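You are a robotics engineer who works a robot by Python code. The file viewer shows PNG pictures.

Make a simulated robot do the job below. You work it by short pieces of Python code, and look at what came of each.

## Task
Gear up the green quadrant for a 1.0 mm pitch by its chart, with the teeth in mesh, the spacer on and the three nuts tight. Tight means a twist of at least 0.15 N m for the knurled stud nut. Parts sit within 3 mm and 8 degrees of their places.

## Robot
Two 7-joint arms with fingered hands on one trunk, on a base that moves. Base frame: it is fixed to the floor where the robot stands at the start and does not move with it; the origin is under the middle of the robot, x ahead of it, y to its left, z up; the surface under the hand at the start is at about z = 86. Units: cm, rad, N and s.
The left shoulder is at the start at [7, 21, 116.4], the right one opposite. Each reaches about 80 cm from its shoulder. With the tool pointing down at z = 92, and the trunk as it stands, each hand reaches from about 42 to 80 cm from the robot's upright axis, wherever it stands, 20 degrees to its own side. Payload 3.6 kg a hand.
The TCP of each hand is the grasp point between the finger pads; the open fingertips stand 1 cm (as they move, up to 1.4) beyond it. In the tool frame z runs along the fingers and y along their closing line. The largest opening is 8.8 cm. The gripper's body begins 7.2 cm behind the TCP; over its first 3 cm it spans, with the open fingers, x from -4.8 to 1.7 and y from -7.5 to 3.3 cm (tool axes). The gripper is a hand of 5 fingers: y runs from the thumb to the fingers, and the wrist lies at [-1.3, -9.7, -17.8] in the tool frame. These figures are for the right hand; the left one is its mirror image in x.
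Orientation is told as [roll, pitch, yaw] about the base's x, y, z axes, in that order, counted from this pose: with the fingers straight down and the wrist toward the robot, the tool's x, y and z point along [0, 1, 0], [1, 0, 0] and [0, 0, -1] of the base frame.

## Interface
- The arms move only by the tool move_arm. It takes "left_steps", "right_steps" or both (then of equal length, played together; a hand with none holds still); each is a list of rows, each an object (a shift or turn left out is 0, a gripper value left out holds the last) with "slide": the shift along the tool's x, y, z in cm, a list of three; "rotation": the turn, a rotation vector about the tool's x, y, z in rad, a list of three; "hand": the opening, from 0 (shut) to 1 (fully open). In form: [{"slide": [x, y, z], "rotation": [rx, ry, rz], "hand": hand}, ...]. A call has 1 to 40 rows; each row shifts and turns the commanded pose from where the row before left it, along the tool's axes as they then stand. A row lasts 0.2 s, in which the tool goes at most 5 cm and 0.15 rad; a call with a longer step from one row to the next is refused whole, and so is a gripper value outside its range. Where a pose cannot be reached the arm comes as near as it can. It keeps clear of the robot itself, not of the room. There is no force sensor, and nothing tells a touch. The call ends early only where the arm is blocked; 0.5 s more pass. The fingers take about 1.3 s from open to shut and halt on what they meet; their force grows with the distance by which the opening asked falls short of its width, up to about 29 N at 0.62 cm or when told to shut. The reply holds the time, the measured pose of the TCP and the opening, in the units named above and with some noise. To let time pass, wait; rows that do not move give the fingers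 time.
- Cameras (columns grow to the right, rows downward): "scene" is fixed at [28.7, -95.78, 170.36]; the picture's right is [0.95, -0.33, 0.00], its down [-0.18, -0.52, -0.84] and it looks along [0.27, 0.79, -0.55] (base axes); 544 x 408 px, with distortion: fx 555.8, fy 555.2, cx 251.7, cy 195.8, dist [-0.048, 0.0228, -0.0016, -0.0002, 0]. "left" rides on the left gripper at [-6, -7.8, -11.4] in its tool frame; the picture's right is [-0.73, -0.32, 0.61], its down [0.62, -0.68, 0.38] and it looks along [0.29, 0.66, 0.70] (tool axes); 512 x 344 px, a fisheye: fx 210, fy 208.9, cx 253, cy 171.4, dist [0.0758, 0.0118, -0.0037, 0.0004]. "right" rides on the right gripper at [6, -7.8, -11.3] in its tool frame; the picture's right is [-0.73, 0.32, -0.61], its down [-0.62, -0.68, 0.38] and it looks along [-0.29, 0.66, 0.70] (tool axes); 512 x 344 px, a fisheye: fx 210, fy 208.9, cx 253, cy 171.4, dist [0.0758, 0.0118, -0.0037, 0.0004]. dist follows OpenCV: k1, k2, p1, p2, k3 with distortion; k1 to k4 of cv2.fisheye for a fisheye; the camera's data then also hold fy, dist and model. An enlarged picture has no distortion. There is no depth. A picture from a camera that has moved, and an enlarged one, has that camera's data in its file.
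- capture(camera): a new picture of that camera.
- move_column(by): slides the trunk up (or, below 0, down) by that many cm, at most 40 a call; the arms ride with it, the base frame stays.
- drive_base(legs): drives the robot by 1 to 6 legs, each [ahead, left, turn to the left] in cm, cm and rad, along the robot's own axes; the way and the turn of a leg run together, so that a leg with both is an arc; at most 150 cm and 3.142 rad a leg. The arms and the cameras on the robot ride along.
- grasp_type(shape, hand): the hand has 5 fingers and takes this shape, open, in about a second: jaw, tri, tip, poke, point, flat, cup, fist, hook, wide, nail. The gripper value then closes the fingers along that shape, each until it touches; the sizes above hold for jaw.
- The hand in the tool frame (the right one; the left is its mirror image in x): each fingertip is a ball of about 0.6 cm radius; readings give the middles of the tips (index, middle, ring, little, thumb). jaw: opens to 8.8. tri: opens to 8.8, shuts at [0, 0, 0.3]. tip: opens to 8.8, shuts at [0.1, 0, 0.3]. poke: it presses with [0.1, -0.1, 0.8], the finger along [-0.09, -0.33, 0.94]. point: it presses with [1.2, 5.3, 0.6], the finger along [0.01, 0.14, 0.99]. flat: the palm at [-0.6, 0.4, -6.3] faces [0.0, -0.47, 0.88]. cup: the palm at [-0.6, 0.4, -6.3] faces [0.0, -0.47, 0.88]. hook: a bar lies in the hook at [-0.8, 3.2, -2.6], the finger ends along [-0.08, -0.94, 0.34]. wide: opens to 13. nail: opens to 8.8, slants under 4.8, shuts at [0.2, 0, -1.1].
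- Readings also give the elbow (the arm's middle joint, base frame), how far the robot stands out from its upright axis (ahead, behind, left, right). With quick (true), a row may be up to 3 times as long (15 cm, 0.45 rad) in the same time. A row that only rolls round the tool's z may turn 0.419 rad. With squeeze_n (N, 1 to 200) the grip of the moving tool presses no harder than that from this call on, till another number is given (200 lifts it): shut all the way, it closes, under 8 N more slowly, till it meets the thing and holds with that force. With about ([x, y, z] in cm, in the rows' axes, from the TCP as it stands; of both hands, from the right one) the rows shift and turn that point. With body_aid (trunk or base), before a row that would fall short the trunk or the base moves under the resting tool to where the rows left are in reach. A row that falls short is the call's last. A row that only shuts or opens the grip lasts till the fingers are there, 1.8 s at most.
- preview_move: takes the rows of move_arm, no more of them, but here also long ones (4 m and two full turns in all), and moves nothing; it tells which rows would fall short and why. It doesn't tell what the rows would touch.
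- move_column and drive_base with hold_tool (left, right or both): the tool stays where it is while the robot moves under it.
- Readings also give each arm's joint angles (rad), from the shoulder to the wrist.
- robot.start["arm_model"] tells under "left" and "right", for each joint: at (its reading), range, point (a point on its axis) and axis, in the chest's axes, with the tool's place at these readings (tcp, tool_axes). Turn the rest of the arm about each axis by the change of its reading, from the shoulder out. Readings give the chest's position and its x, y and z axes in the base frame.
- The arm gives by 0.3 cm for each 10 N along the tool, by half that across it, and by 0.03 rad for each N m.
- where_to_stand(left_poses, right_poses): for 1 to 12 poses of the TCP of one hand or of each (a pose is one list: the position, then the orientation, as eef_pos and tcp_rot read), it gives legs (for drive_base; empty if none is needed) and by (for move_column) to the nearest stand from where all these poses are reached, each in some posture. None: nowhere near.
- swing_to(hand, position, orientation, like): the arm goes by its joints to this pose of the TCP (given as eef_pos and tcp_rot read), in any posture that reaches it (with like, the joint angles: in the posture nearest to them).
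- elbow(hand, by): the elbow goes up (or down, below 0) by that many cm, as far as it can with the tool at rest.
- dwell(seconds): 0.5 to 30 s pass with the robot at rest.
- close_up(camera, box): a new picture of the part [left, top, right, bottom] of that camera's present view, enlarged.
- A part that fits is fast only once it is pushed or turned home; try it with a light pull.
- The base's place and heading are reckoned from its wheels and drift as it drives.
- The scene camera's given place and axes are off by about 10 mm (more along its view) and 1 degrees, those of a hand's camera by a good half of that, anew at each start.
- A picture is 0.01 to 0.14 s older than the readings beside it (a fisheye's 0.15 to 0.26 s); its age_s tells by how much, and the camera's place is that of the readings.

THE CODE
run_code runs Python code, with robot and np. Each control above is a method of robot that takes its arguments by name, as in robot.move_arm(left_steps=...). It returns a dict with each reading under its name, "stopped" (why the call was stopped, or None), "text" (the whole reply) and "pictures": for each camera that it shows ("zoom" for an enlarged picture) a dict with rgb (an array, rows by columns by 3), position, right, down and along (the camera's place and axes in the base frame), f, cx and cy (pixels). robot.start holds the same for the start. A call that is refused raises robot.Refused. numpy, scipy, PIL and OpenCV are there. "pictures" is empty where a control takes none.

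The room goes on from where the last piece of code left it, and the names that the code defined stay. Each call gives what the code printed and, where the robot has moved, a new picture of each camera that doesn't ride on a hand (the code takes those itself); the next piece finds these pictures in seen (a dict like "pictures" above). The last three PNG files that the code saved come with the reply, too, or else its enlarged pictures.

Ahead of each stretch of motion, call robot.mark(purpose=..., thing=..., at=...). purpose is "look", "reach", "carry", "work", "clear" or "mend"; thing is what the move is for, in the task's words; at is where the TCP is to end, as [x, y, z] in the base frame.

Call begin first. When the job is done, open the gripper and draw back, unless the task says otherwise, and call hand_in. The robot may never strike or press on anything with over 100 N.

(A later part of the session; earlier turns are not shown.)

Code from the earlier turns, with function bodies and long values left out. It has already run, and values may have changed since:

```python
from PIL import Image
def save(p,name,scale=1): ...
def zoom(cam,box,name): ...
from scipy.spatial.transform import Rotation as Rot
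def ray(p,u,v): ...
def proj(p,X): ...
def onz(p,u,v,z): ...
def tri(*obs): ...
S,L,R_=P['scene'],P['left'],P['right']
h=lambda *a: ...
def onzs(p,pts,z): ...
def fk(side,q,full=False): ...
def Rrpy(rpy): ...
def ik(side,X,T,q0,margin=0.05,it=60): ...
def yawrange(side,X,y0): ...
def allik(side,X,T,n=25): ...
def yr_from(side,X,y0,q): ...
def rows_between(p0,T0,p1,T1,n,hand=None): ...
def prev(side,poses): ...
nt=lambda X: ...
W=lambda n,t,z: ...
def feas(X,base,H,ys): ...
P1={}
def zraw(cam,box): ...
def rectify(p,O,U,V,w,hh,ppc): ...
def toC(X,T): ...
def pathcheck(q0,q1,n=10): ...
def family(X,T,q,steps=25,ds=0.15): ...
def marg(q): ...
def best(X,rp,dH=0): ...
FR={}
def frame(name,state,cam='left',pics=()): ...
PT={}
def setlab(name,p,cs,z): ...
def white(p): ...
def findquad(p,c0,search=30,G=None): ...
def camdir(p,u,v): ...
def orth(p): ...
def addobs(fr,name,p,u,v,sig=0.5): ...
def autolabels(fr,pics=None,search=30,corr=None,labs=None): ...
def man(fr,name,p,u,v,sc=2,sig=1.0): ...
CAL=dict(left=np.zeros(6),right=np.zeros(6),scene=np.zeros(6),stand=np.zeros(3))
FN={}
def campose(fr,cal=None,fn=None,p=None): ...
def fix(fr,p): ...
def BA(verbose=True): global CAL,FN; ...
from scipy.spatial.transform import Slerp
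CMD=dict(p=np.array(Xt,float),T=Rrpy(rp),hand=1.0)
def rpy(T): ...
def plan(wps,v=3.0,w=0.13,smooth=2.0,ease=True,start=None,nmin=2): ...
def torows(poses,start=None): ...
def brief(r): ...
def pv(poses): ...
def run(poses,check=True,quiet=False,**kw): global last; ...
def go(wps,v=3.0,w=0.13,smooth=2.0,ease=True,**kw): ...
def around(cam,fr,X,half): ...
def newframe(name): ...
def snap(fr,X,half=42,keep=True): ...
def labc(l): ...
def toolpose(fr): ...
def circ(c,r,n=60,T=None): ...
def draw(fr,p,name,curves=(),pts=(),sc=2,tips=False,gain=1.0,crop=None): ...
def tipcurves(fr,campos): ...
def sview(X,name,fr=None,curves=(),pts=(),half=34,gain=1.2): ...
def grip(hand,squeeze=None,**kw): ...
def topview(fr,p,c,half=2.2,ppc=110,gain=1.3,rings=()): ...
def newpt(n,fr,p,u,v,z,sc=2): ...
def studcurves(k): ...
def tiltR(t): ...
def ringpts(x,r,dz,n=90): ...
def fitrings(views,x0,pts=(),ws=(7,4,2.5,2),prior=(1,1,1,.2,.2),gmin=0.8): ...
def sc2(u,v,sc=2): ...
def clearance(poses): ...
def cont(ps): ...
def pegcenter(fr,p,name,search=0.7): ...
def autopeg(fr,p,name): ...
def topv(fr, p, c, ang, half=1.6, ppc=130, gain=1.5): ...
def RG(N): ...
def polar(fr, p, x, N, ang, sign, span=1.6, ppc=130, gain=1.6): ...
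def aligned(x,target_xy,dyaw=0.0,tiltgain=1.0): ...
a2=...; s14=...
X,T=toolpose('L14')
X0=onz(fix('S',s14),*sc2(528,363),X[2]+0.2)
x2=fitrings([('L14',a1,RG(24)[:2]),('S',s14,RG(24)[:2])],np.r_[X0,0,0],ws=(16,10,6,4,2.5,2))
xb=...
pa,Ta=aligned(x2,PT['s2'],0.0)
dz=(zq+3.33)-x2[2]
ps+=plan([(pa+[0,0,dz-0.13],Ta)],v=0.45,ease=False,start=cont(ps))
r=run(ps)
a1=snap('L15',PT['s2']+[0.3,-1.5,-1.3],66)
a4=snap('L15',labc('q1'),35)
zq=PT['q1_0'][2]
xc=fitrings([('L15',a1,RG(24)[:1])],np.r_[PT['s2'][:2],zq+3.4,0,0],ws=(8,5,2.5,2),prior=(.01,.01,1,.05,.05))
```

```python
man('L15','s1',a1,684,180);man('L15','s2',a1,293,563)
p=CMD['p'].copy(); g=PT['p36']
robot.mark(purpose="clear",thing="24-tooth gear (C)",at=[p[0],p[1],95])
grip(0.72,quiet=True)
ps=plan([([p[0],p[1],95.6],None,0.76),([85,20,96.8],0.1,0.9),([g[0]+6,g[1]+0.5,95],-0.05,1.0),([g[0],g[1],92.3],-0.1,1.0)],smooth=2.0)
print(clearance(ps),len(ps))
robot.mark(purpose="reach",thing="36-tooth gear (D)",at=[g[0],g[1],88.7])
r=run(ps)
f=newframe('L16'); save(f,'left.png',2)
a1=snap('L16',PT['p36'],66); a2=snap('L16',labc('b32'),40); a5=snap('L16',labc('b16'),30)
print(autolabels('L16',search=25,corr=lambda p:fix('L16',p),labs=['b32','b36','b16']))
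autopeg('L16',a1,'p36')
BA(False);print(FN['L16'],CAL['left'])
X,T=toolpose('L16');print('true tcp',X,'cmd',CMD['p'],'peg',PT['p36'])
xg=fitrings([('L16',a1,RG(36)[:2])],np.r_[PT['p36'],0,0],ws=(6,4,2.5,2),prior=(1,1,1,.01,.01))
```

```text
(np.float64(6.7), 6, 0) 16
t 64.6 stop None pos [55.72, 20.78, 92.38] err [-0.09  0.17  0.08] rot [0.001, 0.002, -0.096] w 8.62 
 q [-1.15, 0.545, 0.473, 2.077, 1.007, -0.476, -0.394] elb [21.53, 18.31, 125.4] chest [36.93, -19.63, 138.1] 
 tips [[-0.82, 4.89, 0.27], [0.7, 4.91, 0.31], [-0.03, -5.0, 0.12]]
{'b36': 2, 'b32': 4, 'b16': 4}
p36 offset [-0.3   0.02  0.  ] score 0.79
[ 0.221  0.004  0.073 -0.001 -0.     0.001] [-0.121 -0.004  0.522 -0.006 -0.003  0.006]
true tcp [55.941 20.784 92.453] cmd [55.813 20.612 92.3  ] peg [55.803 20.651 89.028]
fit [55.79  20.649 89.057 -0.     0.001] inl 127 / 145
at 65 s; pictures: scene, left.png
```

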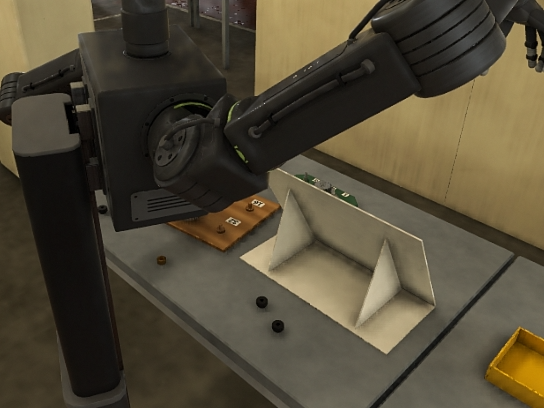

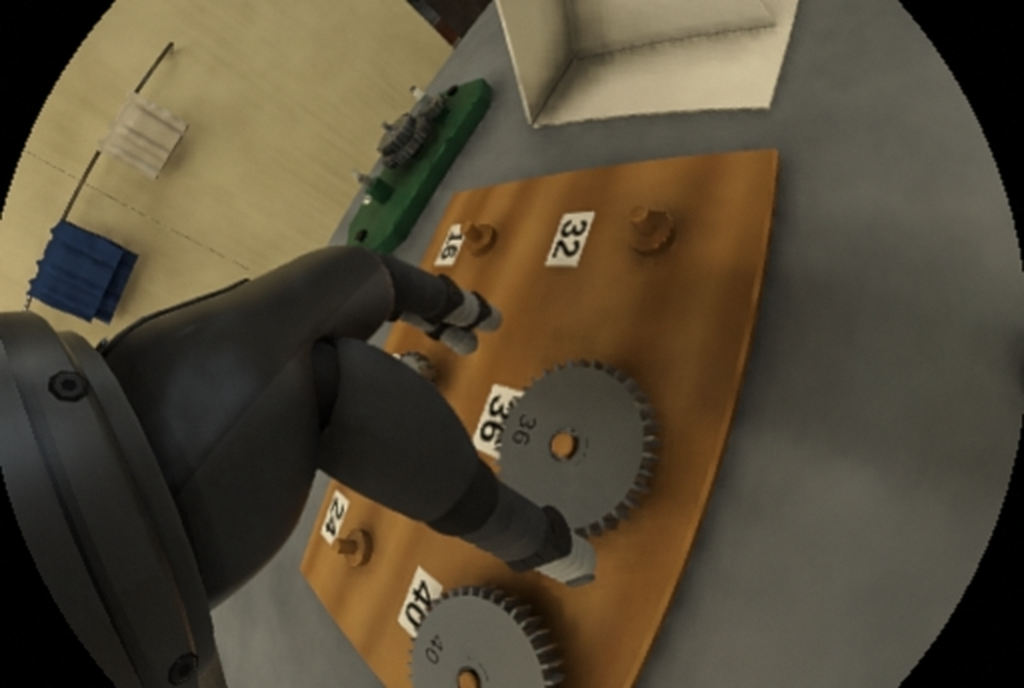

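```python
r=go([([55.62,20.52,91.0],None),([55.62,20.52,88.55],None)],v=1.2,smooth=0.3)
r=grip(0.0,24)
newframe('L17'); a1=snap('L17',PT['p36'],66)
draw('L17',a1,'a.png',[],[PT['p36']],sc=1);
```

```text
t 66.1 stop None pos [55.46, 20.54, 88.41] err [-0.16  0.02 -0.14] rot [-0.001, 0.004, -0.094] w 8.62 
 q [-1.044, 0.508, 0.391, 1.948, 1.04, -0.447, -0.517] elb [22.2, 17.17, 122.71] chest [36.93, -19.65, 138.13] 
 tips [[-0.82, 4.89, 0.27], [0.7, 4.91, 0.31], [-0.03, -5.0, 0.12]]
t 67.7 stop None pos [55.47, 20.53, 88.4] err [-0.15  0.01 -0.15] rot [-0.001, 0.004, -0.094] w 7.06 
 q [-1.044, 0.51, 0.391, 1.948, 1.04, -0.449, -0.515] elb [22.2, 17.17, 122.71] chest [36.94, -19.67, 138.13] 
 tips [[-0.71, 3.95, 0.39], [0.65, 3.98, 0.24], [-0.16, -3.99, 0.33]]
at 68 s; pictures: scene, a.png
```

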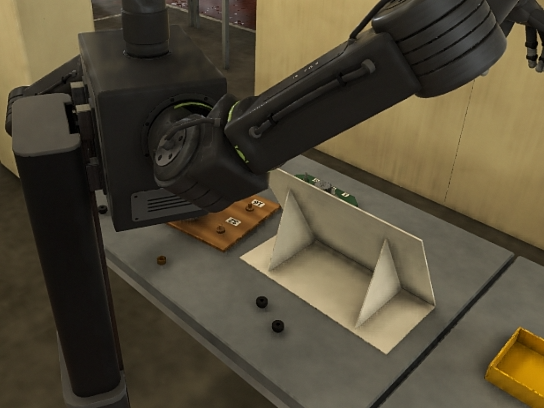

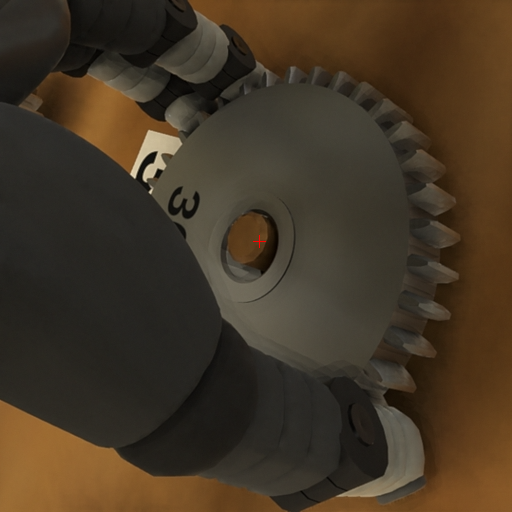

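```python
s=PT['s3']
robot.mark(purpose="carry",thing="36-tooth gear (D) to stud 3",at=[s[0],s[1],90.8])
p0=CMD['p'].copy()
ps=plan([(p0+[0,0,2.4],None)],v=0.8,ease=False)
ps+=plan([(p0+[2.5,0,5.0],-0.05),([s[0]-9,s[1],96.2],0.2),([s[0]-0.1,s[1],95.0],0.3)],start=cont(ps),v=2.8)
print(clearance(ps))
r=run(ps)
f=newframe('L18')
X,T=toolpose('L18')
a1=snap('L18',X+[0,0,0],66); a2=snap('L18',PT['s2']+[0,0,-1.2],50); a3=snap('L18',PT['s1']+[0,-1,-2],45); a4=snap('L18',labc('q1'),35)
draw('L18',a2,'a.png',[],[PT['s2']],gain=1.3,sc=1);draw('L18',a3,'b.png',[],[PT['s1'],PT['k1']],gain=1.3,sc=1)
s18=sview(PT['s3']+[0,0,1.5],'c.png',None,[],[PT['s3']])
```

```text
(np.float64(8.2), 12, 0)
t 72.2 stop None pos [90.82, 23.07, 94.89] err [ 0.26 -0.02 -0.11] rot [0.002, 0.001, 0.295] w 7.03 
 q [0.209, 0.471, 0.098, 1.417, 0.34, -1.04, 0.157] elb [52.22, 15.53, 112.17] chest [37.12, -19.65, 138.01] 
 tips [[-0.71, 3.95, 0.39], [0.65, 3.98, 0.24], [0.06, -3.84, 0.36]]
at 72 s; pictures: scene, a.png, b.png, c.png
```

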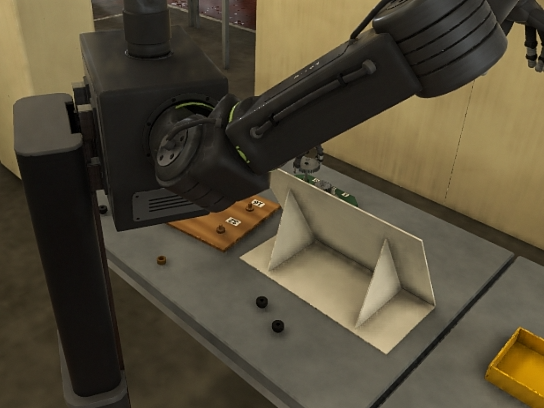

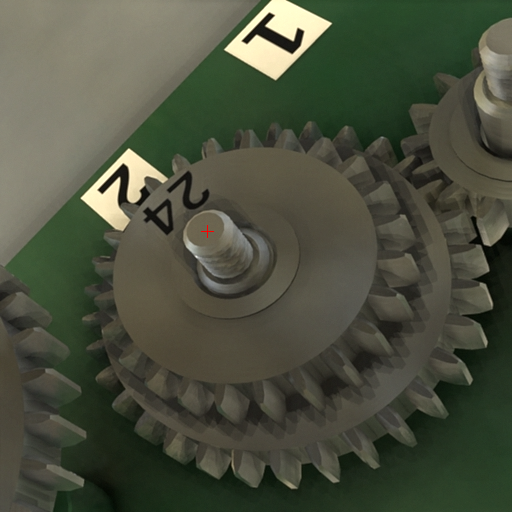

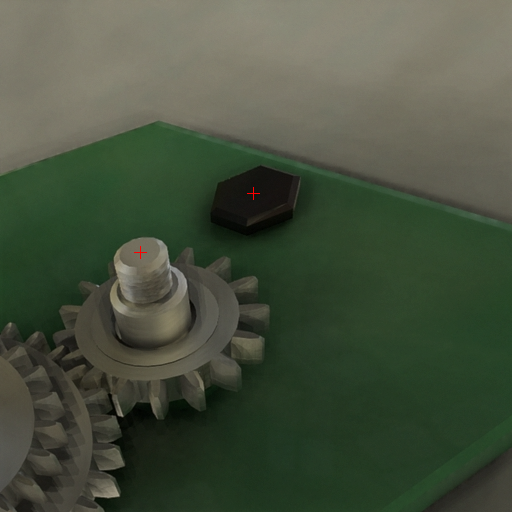

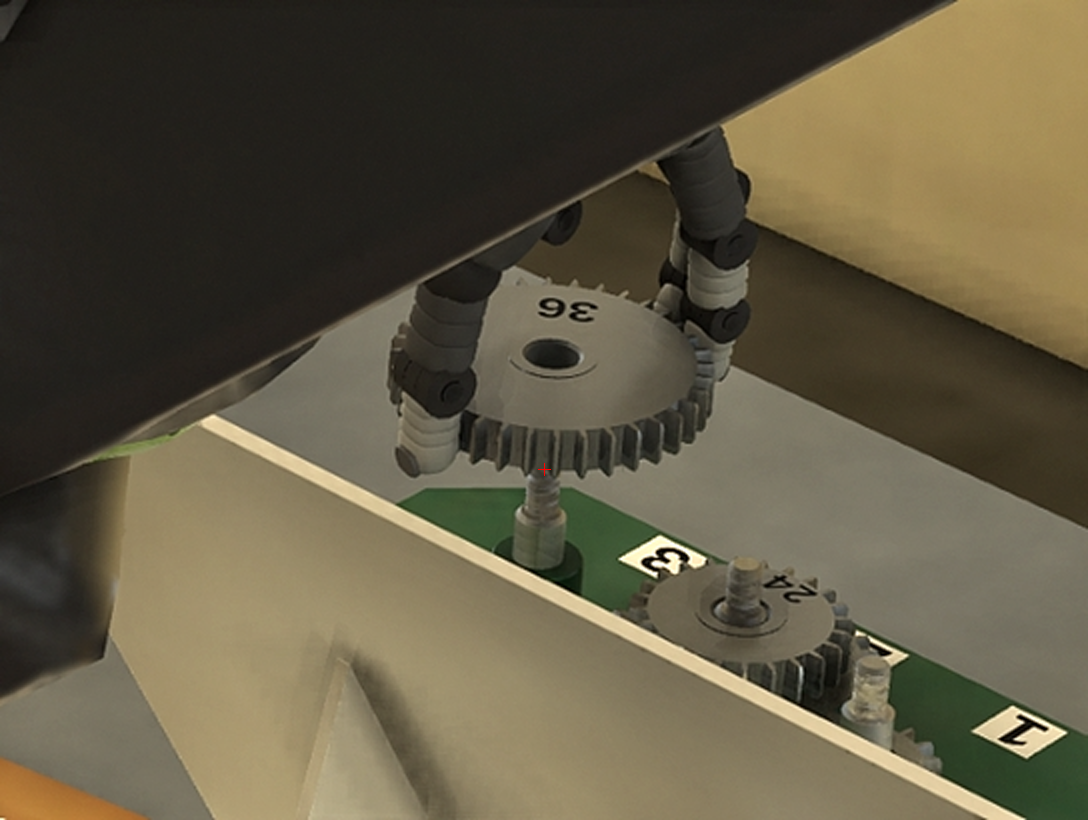

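```python
print(autolabels('L18',pics=[a4,a2],search=25,corr=lambda p:fix('L18',p),labs=['q1','q2']))
man('L18','s2',a2,205,229,sc=1);man('L18','s1',a3,142,253,sc=1);man('L18','k1',a3,252,193,sc=1)
BA(False);print(FN['L18'],CAL['left']);zq=PT['q1_0'][2]
X,T=toolpose('L18')
X0=onz(fix('S',s18),*sc2(552,353),X[2]+0.5);print(X0)
x2=fitrings([('L18',a1,RG(36)[:2]),('S',s18,RG(36)[:2])],np.r_[X0,0,0],ws=(16,10,6,4,2.5,2))
print('offset',x2[:3]-PT['s3'],'tcp',X,CMD['p'])
xc=fitrings([('L18',a2,RG(24)[:1]),('S',s18,RG(24)[:1])],np.r_[PT['s2'][:2],zq+3.35,0,0],ws=(4,2.5,2),prior=(.01,.01,1,.01,.01));print(xc[2]-zq)
d=PT['s2']-PT['s3'];ang=np.arctan2(d[1],d[0])
Image.fromarray(np.hstack([polar('L18',a1,x2,36,ang,1),polar('L18',a2,xc,24,ang,-1)])).resize((624,832),Image.LANCZOS).save('a.png')
draw('L18',a1,'b.png',[ringpts(x2,r_,dz,70) for r_,dz in RG(36)[:2]],gain=1.3,sc=1)
draw('S',s18,'c.png',[ringpts(x2,r_,dz,50) for r_,dz in RG(36)[:2]],[PT['s3'],[*PT['s3'][:2],x2[2]]],sc=4,gain=1.3,crop=(740,520,1480,1050));
```

```text
{'q1': 8, 'q2': 3}
[ 0.002 -0.009 -0.036 -0.001  0.     0.   ] [-0.119 -0.003  0.52  -0.006 -0.003  0.006]
[90.848 23.51  95.354]
fit [90.859 23.513 95.343  0.017 -0.002] inl 214 / 278
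offset [0.199 0.426 2.835] tcp [90.822 23.061 94.854] [90.562 23.088 95.   ]
fit [93.256 17.687 91.272  0.001 -0.004] inl 148 / 163
3.3582733661689588
at 72 s; pictures: a.png, b.png, c.png
```

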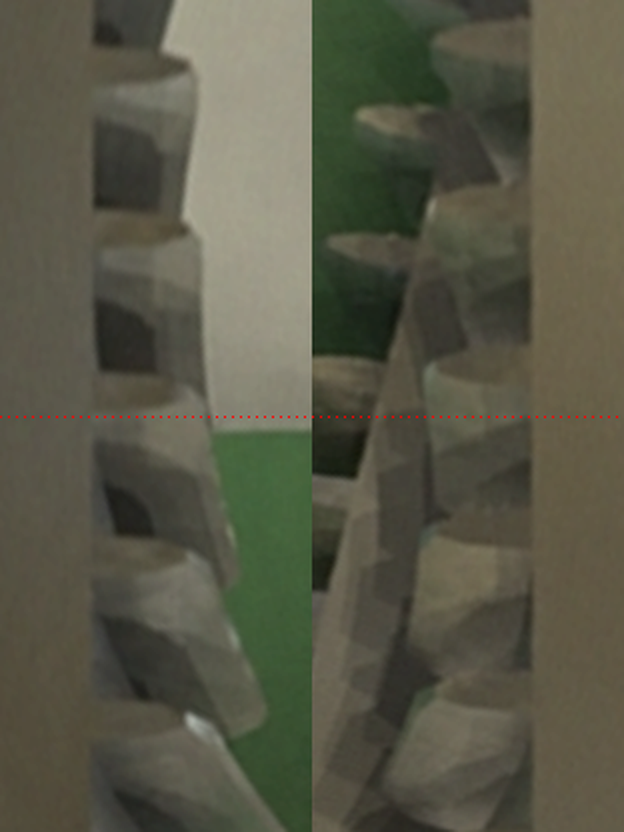

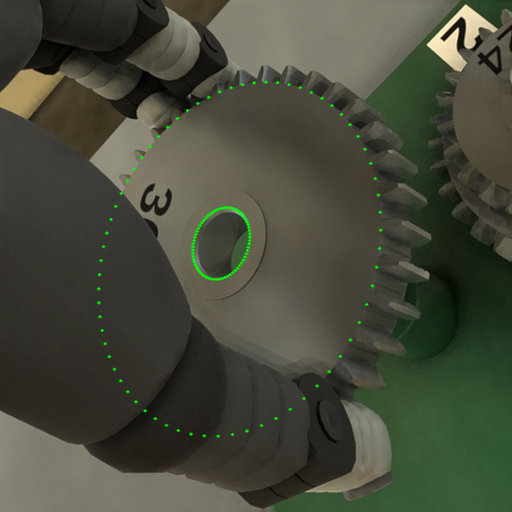

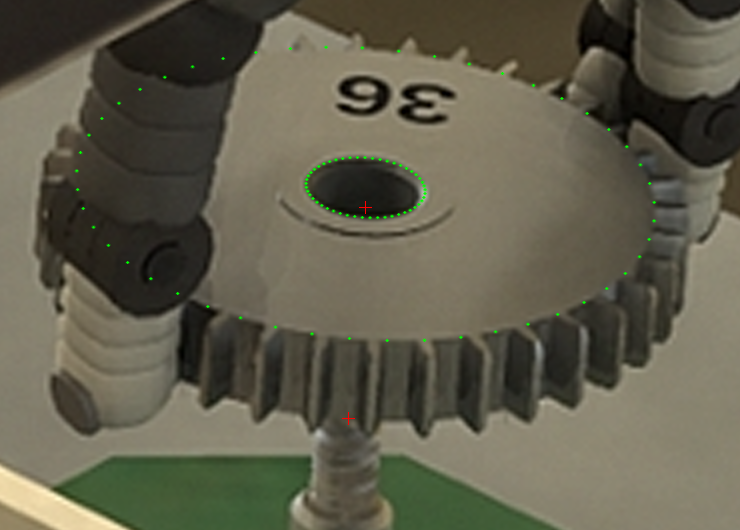

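```python
pa,Ta=aligned(x2,PT['s3'],-0.060);print(pa,rpy(Ta))
dz=(zq+3.35)-x2[2]
ps=plan([(pa+[0,0,-0.9],Ta)],v=0.45,w=0.04,ease=False)
ps+=plan([(pa+[0,0,dz+1.4],Ta)],v=0.5,ease=False,start=cont(ps))
ps+=plan([(pa+[0,0,dz-0.15],Ta)],v=0.32,ease=False,start=cont(ps))
r=run(ps)
f=newframe('L19')
a1=snap('L19',PT['s3']+[0.8,-2.2,-1.3],70); a4=snap('L19',labc('q1'),30); a5=snap('L19',labc('q2'),30)
print(autolabels('L19',pics=[a4,a5],search=25,corr=lambda p:fix('L19',p),labs=['q1','q2']))
BA(False);print(FN['L19'],CAL['left']);zq=PT['q1_0'][2]
xd=fitrings([('L19',a1,RG(36)[:1])],np.r_[PT['s3'][:2],zq+3.4,0,0],ws=(8,5,2.5,2),prior=(.01,.01,1,.05,.05));print(xd[2]-zq,xd[:2]-PT['s3'][:2])
draw('L19',a1,'a.png',[ringpts(xd,r_,dz,60) for r_,dz in RG(36)[:1]],[PT['s3'],PT['s2']],gain=1.3);
```

```text
[90.337 22.675 95.008] [-0.015  0.007  0.24 ]
t 75.2 stop None pos [90.41, 22.64, 90.83] err [ 0.07 -0.03  0.05] rot [-0.015, 0.008, 0.238] w 6.93 
 q [0.209, 0.461, 0.073, 1.288, 0.41, -0.915, 0.059] elb [52.09, 15.05, 111.77] chest [37.24, -19.71, 138.1] 
 tips [[-1.02, 3.77, 0.42], [1.01, 4.11, 0.3], [-0.12, -3.89, 0.31]]
{'q1': 4, 'q2': 0}
[-0.044  0.081  0.017  0.    -0.     0.   ] [-0.123  0.     0.532 -0.006 -0.003  0.007]
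fit [90.668 23.127 91.333 -0.021  0.001] inl 50 / 51
3.425233163351564 [-0.002  0.043]
at 75 s; pictures: scene, a.png
```

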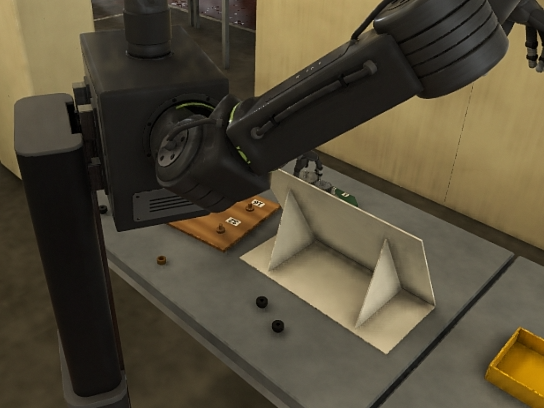

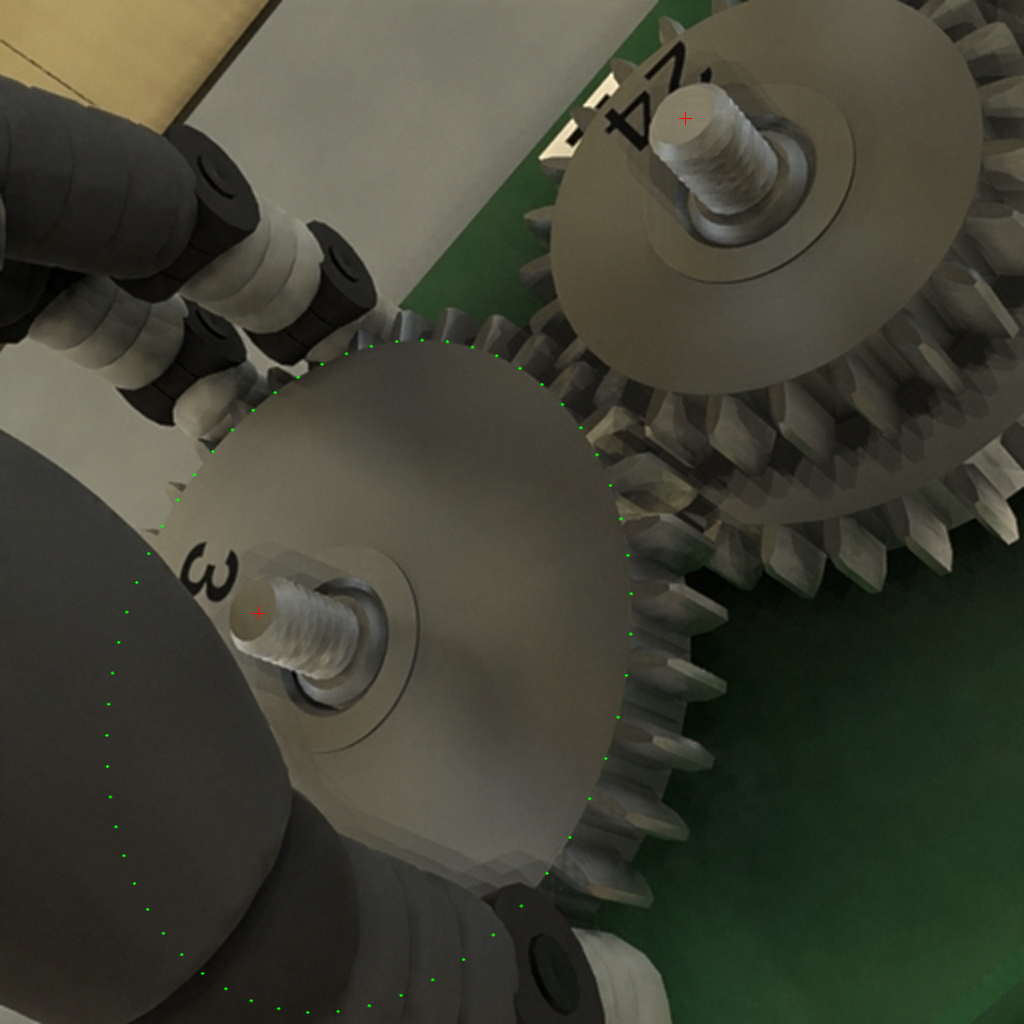

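```python
man('L19','s3',a1,252,611);man('L19','s2',a1,682,118)
fS=fix('S',S);fL=fix('L0',L);fR=fix('R0',R_)
ssp=zraw('scene',[130,237,194,285]);snA=zraw('scene',[238,288,302,336]);snC=zraw('scene',[72,186,136,234])
print('spacer',tri((fS,*h(322,516)),(fL,*h(827,351)),(fR,*h(47,453))))
print('nutA',tri((fS,*h(523,599)),(fL,*h(842,128)),(fR,*h(320,446))))
print('nutB',tri((fS,*h(555,647)),(fL,*h(877,91)),(fR,*h(378,480))))
print('nutC',tri((fS,*h(205,415)),(fL,*h(657,606))))
print('foot',tri((fS,*h(479,515)),(fL,*h(741,218)),(fR,*h(203,349))))
draw('S',ssp,'a.png',gain=1.5);draw('S',snA,'b.png',gain=2.5);draw('S',snC,'c.png',gain=2.5,sc=1);
```

```text
spacer (array([45.29,  5.45, 87.16]), [0.13, 0.08, 0.19])
nutA (array([ 62.65, -15.69,  87.53]), [0.13, 0.09, 0.11])
nutB (array([ 63.27, -23.34,  87.45]), [0.16, 0.13, 0.17])
nutC (array([34.76, 30.88, 87.7 ]), [0.03, 0.03])
foot (array([63.39,  0.85, 86.34]), [0.04, 0.08, 0.11])
at 75 s; pictures: a.png, b.png, c.png
```

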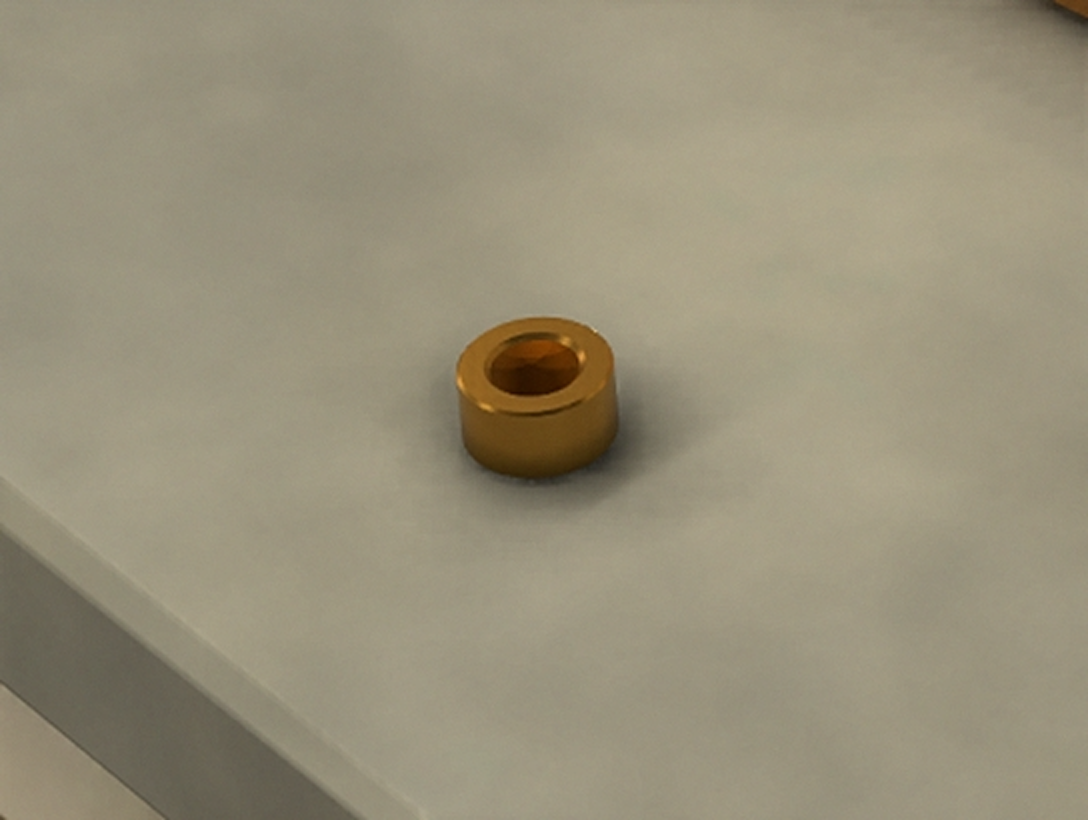

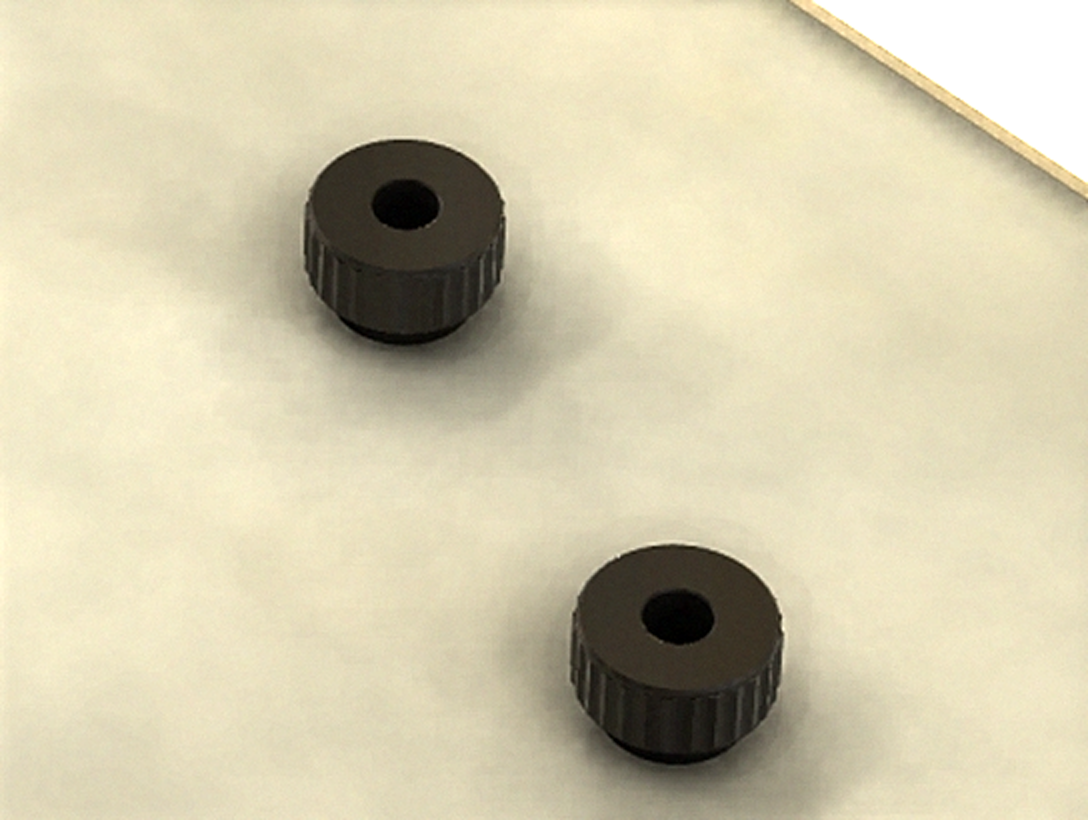

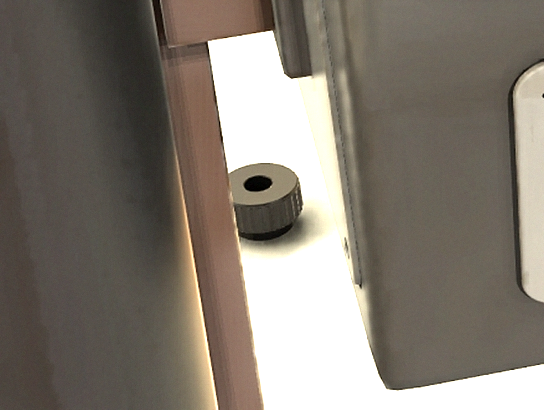

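```python
ZT=86.1
xs=np.r_[onz(fix('S',ssp),*sc2(536,364),ZT+1.2),0,0]
xnA=np.r_[onz(fix('S',snA),*sc2(405,204),ZT+1.8),0,0];xnB=np.r_[onz(fix('S',snA),*sc2(677,616),ZT+1.8),0,0];xnC=np.r_[onz(fix('S',snC),257,183,ZT+1.8),0,0]
print(xs,xnA,xnB,xnC)
def nutcurves(x): return [ringpts(x,1.3,0,40),ringpts(x,0.43,0,20),ringpts(x,1.33,-1.2,40),ringpts(x,1.0,-1.8,30)]
im1=draw('S',ssp,None,[ringpts(xs,1.1,0,40),ringpts(xs,0.69,0,30),ringpts(xs,1.1,-1.2,40)],gain=1.5,sc=4,crop=(820,550,1320,1050))
im2=draw('S',snA,None,nutcurves(xnA),gain=2.5,sc=4,crop=(560,230,1060,730))
Image.fromarray(np.hstack([im1,im2])).save('a.png')
p=CMD['p'].copy(); st=dict(CMD);st['hand']=1.0
for yw in (-1.4,-0.9,-0.4):
    ps=plan([([p[0],p[1],95.3],None,1.0),([83,21,96],0.1,0.9),([62,13,94],yw*0.6,0.6),([xs[0]+3,xs[1]+1,91],yw,0.45),([xs[0],xs[1],90.2],yw,0.45),([xs[0],xs[1],87.3],yw,0.45)],smooth=2.0,start=st)
    print(yw,clearance(ps),len(ps),pv(ps))
```

```text
[45.312  5.166 87.3    0.     0.   ] [ 62.68 -16.3   87.9    0.     0.  ] [ 63.288 -24.021  87.9     0.      0.   ] [34.669 30.489 87.9    0.     0.   ]
-1.4 (np.float64(5.4), 9, 7) 21 every row is in reach
-0.9 (np.float64(6.0), 9, 7) 21 every row is in reach
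-0.4 (np.float64(5.6), 6, 0) 21 every row is in reach
at 75 s; pictures: scene, a.png
```

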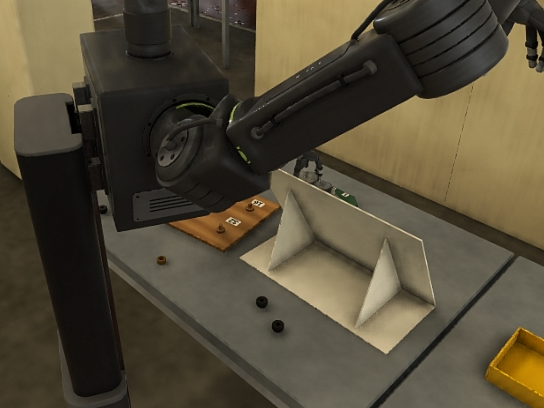

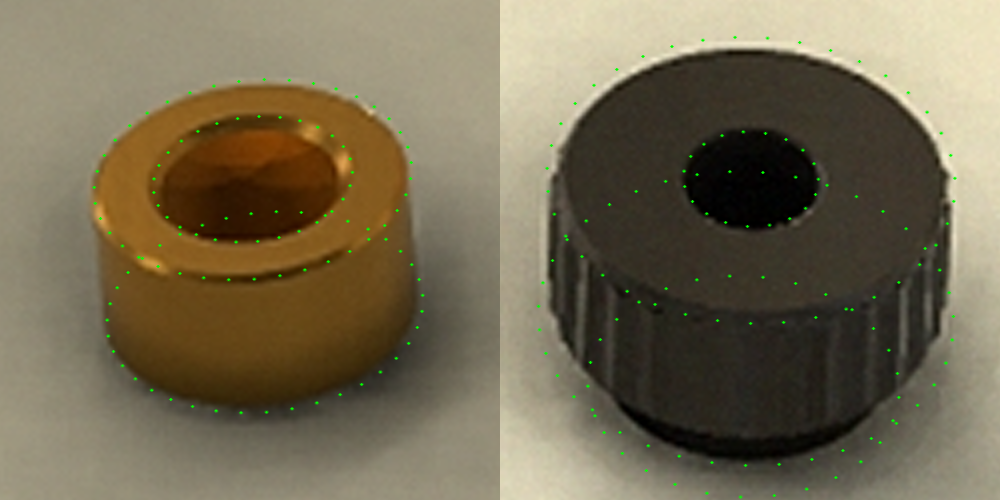

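```python
p=CMD['p'].copy(); yw=-0.9
robot.mark(purpose="clear",thing="36-tooth gear (D)",at=[p[0],p[1],95])
grip(1.0,quiet=True)
ps=plan([([p[0],p[1],95.3],None,1.0),([83,21,96],0.1,0.9),([62,13,94],yw*0.6,0.6),([xs[0]+3,xs[1]+1,91],yw,0.45),([xs[0],xs[1],90.0],yw,0.45)],smooth=2.0)
robot.mark(purpose="reach",thing="brass spacer",at=[xs[0],xs[1],87.3])
r=run(ps)
f=newframe('L20'); save(f,'left.png',2)
a1=snap('L20',xs[:3]+[0,0,1],50)
draw('L20',a1,'a.png',[ringpts(xs,1.08,0,40),ringpts(xs,0.69,0,30),ringpts(xs,1.1,-1.2,40)],gain=1.3,tips=True);
```

```text
t 81.6 stop None pos [45.26, 4.87, 89.87] err [-0.05 -0.3  -0.13] rot [-0.001, 0.006, -0.897] w 3.95 
 q [-1.162, 0.098, 0.372, 2.18, 1.171, -0.955, -1.574] elb [17.09, 5.25, 123.63] chest [36.89, -19.6, 138.21] 
 tips [[-0.68, 2.55, 0.28], [0.73, 2.57, 0.37], [-0.09, -2.68, 0.07]]
at 82 s; pictures: scene, left.png, a.png
```

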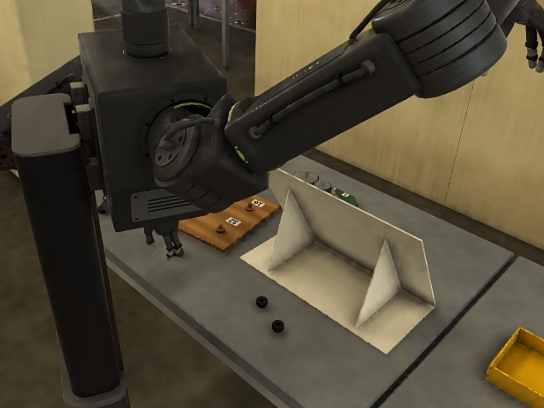

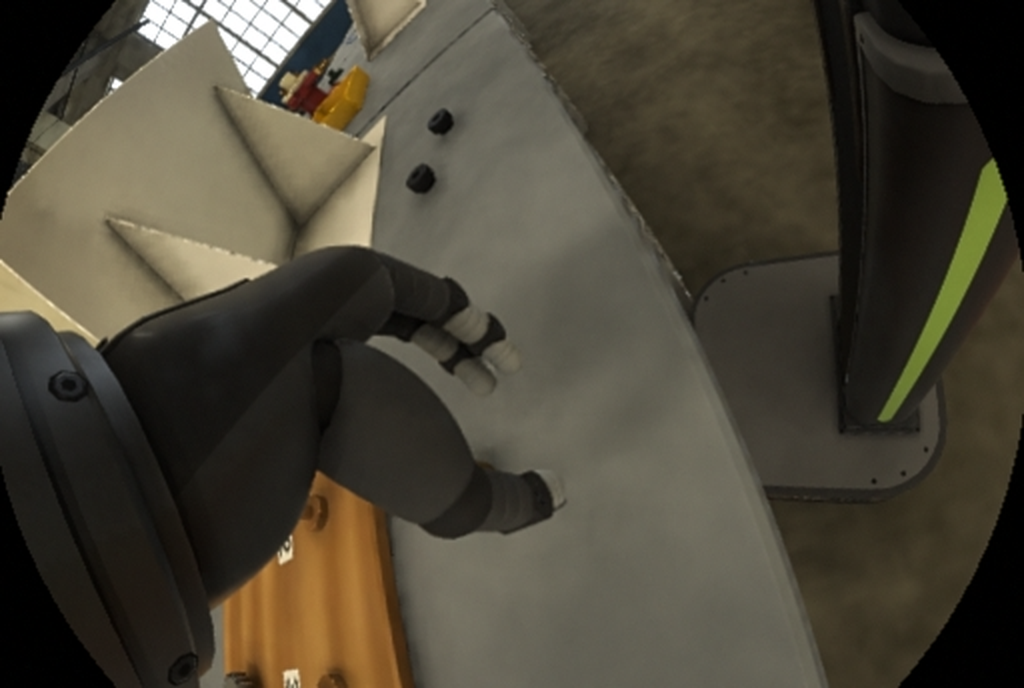

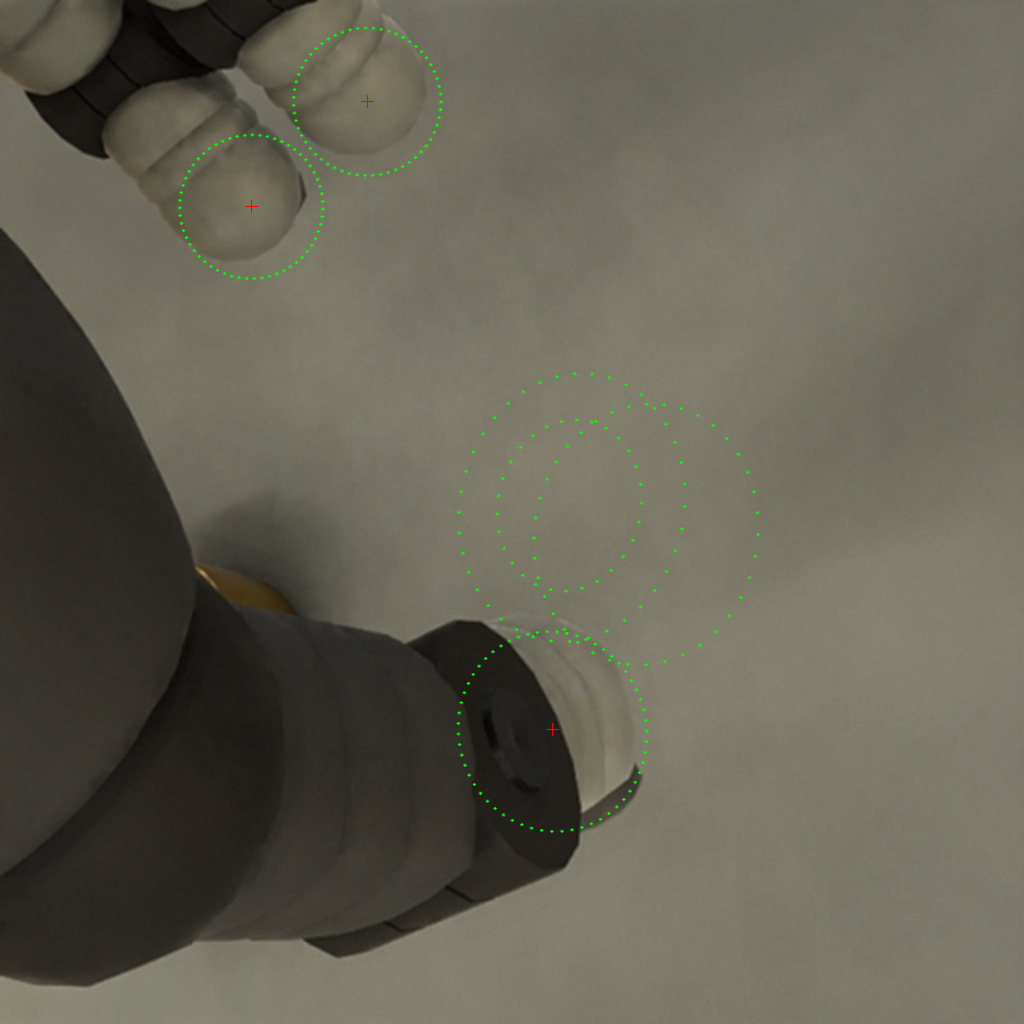

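```python
s20=zraw('scene',[125,222,205,282])
draw('S',s20,'a.png',[ringpts(xs,1.1,0,40)]+tipcurves('L20',P1['scene']['position']),gain=1.4)
print(onz(fix('L20',a1),*sc2(200,567),ZT+1.2),onz(fix('L20',a1),*sc2(290,605),ZT))
print(r['text'])
save(robot.capture(camera='scene')['pictures']['scene'],'b.png',2)
```

```text
[49.187  6.128 87.3  ] [49.045  6.269 86.1  ]
clock: 81.6
left_eef_pos: [45.26, 4.87, 89.87]
left_tcp_rot: [-0.001, 0.006, -0.897]
left_gripper_width: 3.95
left_shape: tri
left_fingertips: [[-0.68, 2.55, 0.28], [0.73, 2.57, 0.37], [2.09, -0.67, -4.69], [3.14, -0.66, -5.18], [-0.09, -2.68, 0.07]]
left_joint angles: [-1.162, 0.098, 0.372, 2.18, 1.171, -0.955, -1.574]
left_elbow: [17.09, 5.25, 123.63]
right_eef_pos: [93.36, -36.08, 143.52]
right_tcp_rot: [-0.001, 0.002, 0.001]
right_gripper_width: 8.77
right_shape: jaw
right_fingertips: [[0.53, 4.95, 0.16], [-0.8, 5.0, 0.3], [-2.28, 5.05, 0.0], [-3.68, 4.74, -1.56], [-0.06, -5.0, -0.01]]
right_joint angles: [2.436, 0.627, -2.065, 1.581, 1.758, -1.213, 0.876]
right_elbow: [61.94, -56.67, 157.39]
left joints allow a turn about the tool's z of: [3.142, -0.349]
trunk travel left (down, up): [-91.7, 2.3]
robot x, y, heading: [36.87, -19.36, 0.006]
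stands out: [63.0, 26.7, 39.1, 44.6]
chest position: [36.89, -19.6, 138.21]
chest axes: [[1.0, 0.0022, -0.0009], [-0.0022, 1.0, -0.0001], [0.0009, 0.0001, 1.0]]
at 82 s; pictures: a.png, b.png
```

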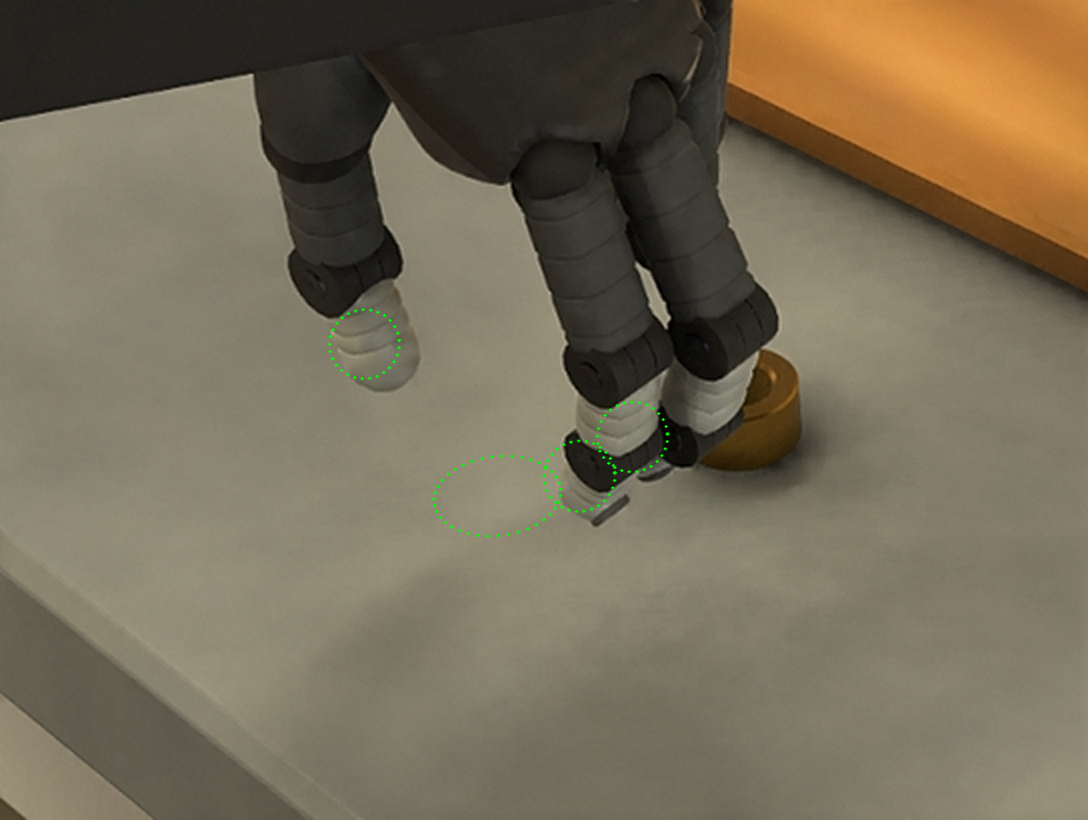

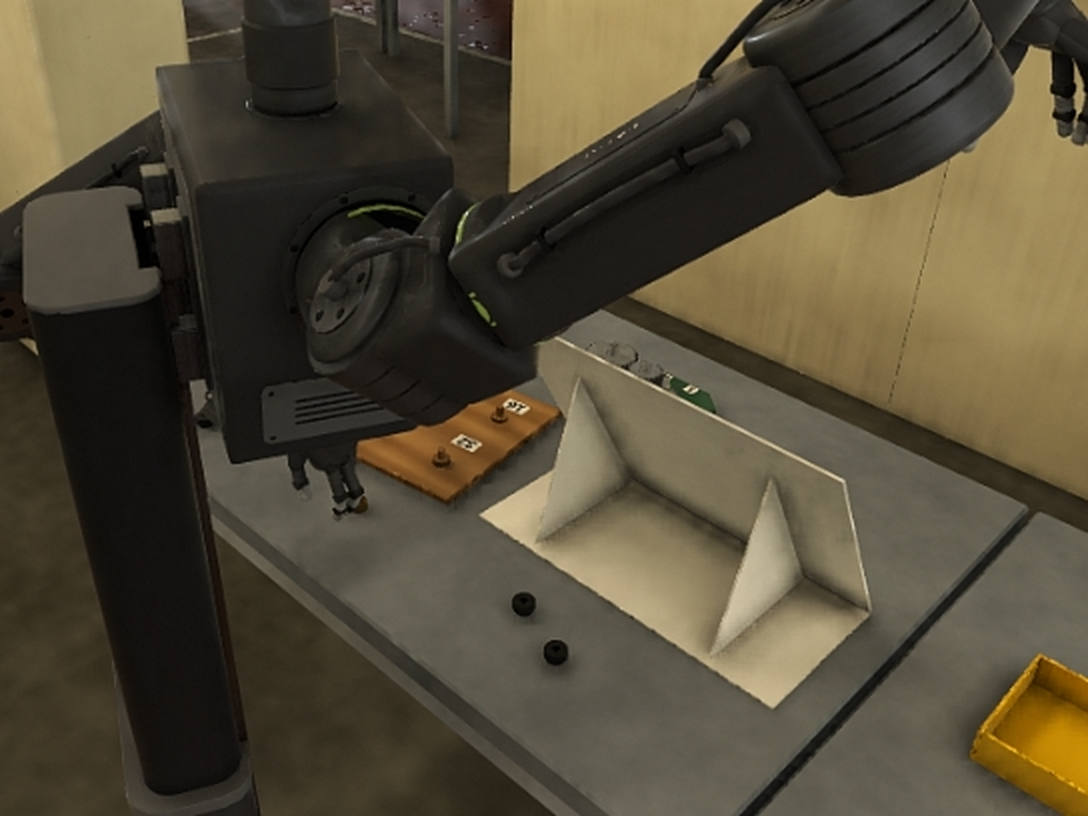

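```python
CH=np.array([37.0,-19.65,138.1]);CA=np.eye(3)
def simpath(q,poses,sub=2,margin=0.0,verbose=True):
    q=np.array(q,float); x,t=fk('left',q); out=[]
    p0=CH+x;T0=t
    for p,T,hd in poses:
        qp=q.copy(); sl=Slerp([0,1],Rot.from_matrix([T0,T]))
        for s in np.linspace(0,1,sub+1)[1:]:
            q,ok=ik('left',p0+(p-p0)*s-CH,sl([s]).as_matrix()[0],q,margin=margin,it=40)
        p0,T0=p,T; out.append(q.copy())
        if verbose: print(p.round(1),round(rpy(T)[2],2),q.round(2),'dq %.2f'%np.abs(q-qp).max(),ok,(CH+fk('left',q,True)[2][3]).round(0))
    return np.array(out)
ps_sp=ps
o=simpath(FR['L19']['state']['left_joint angles'],ps_sp)
```

```text
[90.3 22.7 92.2] 0.24 [ 0.21  0.47  0.08  1.32  0.41 -0.95  0.07] dq 0.04 True [ 52.  15. 112.]
[89.9 22.6 94.6] 0.24 [ 0.18  0.49  0.1   1.43  0.41 -1.03  0.1 ] dq 0.10 True [ 52.  16. 112.]
[87.8 22.1 95.5] 0.19 [ 0.1   0.51  0.12  1.54  0.46 -1.06  0.08] dq 0.11 True [ 49.  17. 112.]
[85.1 21.5 95.8] 0.14 [-0.01  0.53  0.15  1.66  0.51 -1.07  0.06] dq 0.12 True [ 46.  17. 112.]
[82.3 20.7 95.9] 0.08 [-0.12  0.55  0.19  1.75  0.56 -1.06  0.02] dq 0.11 True [ 44.  18. 112.]
[79.7 19.7 95.7] -0.0 [-0.23  0.57  0.21  1.83  0.62 -1.03 -0.04] dq 0.11 True [ 41.  18. 113.]
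[77.  18.7 95.4] -0.08 [-0.33  0.59  0.24  1.9   0.69 -1.   -0.1 ] dq 0.11 True [ 38.  19. 113.]
[74.4 17.7 95.2] -0.16 [-0.44  0.6   0.26  1.96  0.76 -0.96 -0.17] dq 0.11 True [ 36.  19. 114.]
[71.7 16.7 94.9] -0.24 [-0.54  0.62  0.28  2.02  0.82 -0.92 -0.25] dq 0.10 True [ 34.  20. 116.]
[69.1 15.7 94.7] -0.32 [-0.65  0.63  0.3   2.06  0.88 -0.87 -0.34] dq 0.10 True [ 31.  20. 117.]
[66.4 14.7 94.4] -0.41 [-0.75  0.64  0.31  2.1   0.94 -0.82 -0.43] dq 0.10 True [ 29.  20. 119.]
[63.8 13.7 94.2] -0.49 [-0.85  0.65  0.32  2.14  1.   -0.78 -0.53] dq 0.10 True [ 28.  21. 120.]
[61.2 12.6 93.8] -0.56 [-0.94  0.65  0.32  2.16  1.05 -0.73 -0.64] dq 0.10 True [ 26.  21. 122.]
[58.7 11.3 93.3] -0.63 [-1.01  0.65  0.31  2.18  1.08 -0.68 -0.73] dq 0.09 True [ 25.  21. 123.]
[56.2 10.1 92.7] -0.69 [-1.08  0.65  0.28  2.2   1.11 -0.63 -0.83] dq 0.10 True [ 24.  21. 124.]
[53.7  8.8 92.2] -0.76 [-1.15  0.66  0.25  2.21  1.13 -0.59 -0.93] dq 0.10 True [ 23.  21. 126.]
[51.2  7.6 91.6] -0.82 [-1.15  0.49  0.28  2.21  1.17 -0.71 -1.15] dq 0.23 True [ 21.  17. 125.]
[48.7  6.4 91. ] -0.89 [-1.15  0.32  0.32  2.2   1.19 -0.85 -1.36] dq 0.21 True [ 19.  12. 124.]
[46.2  5.5 90.3] -0.9 [-1.15  0.13  0.38  2.19  1.18 -0.96 -1.54] dq 0.19 True [ 17.   6. 123.]
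[45.3  5.2 90. ] -0.9 [-1.15  0.07  0.4   2.18  1.18 -0.99 -1.59] dq 0.06 True [ 17.   5. 123.]
at 82 s; pictures: none, as the robot has not moved
```

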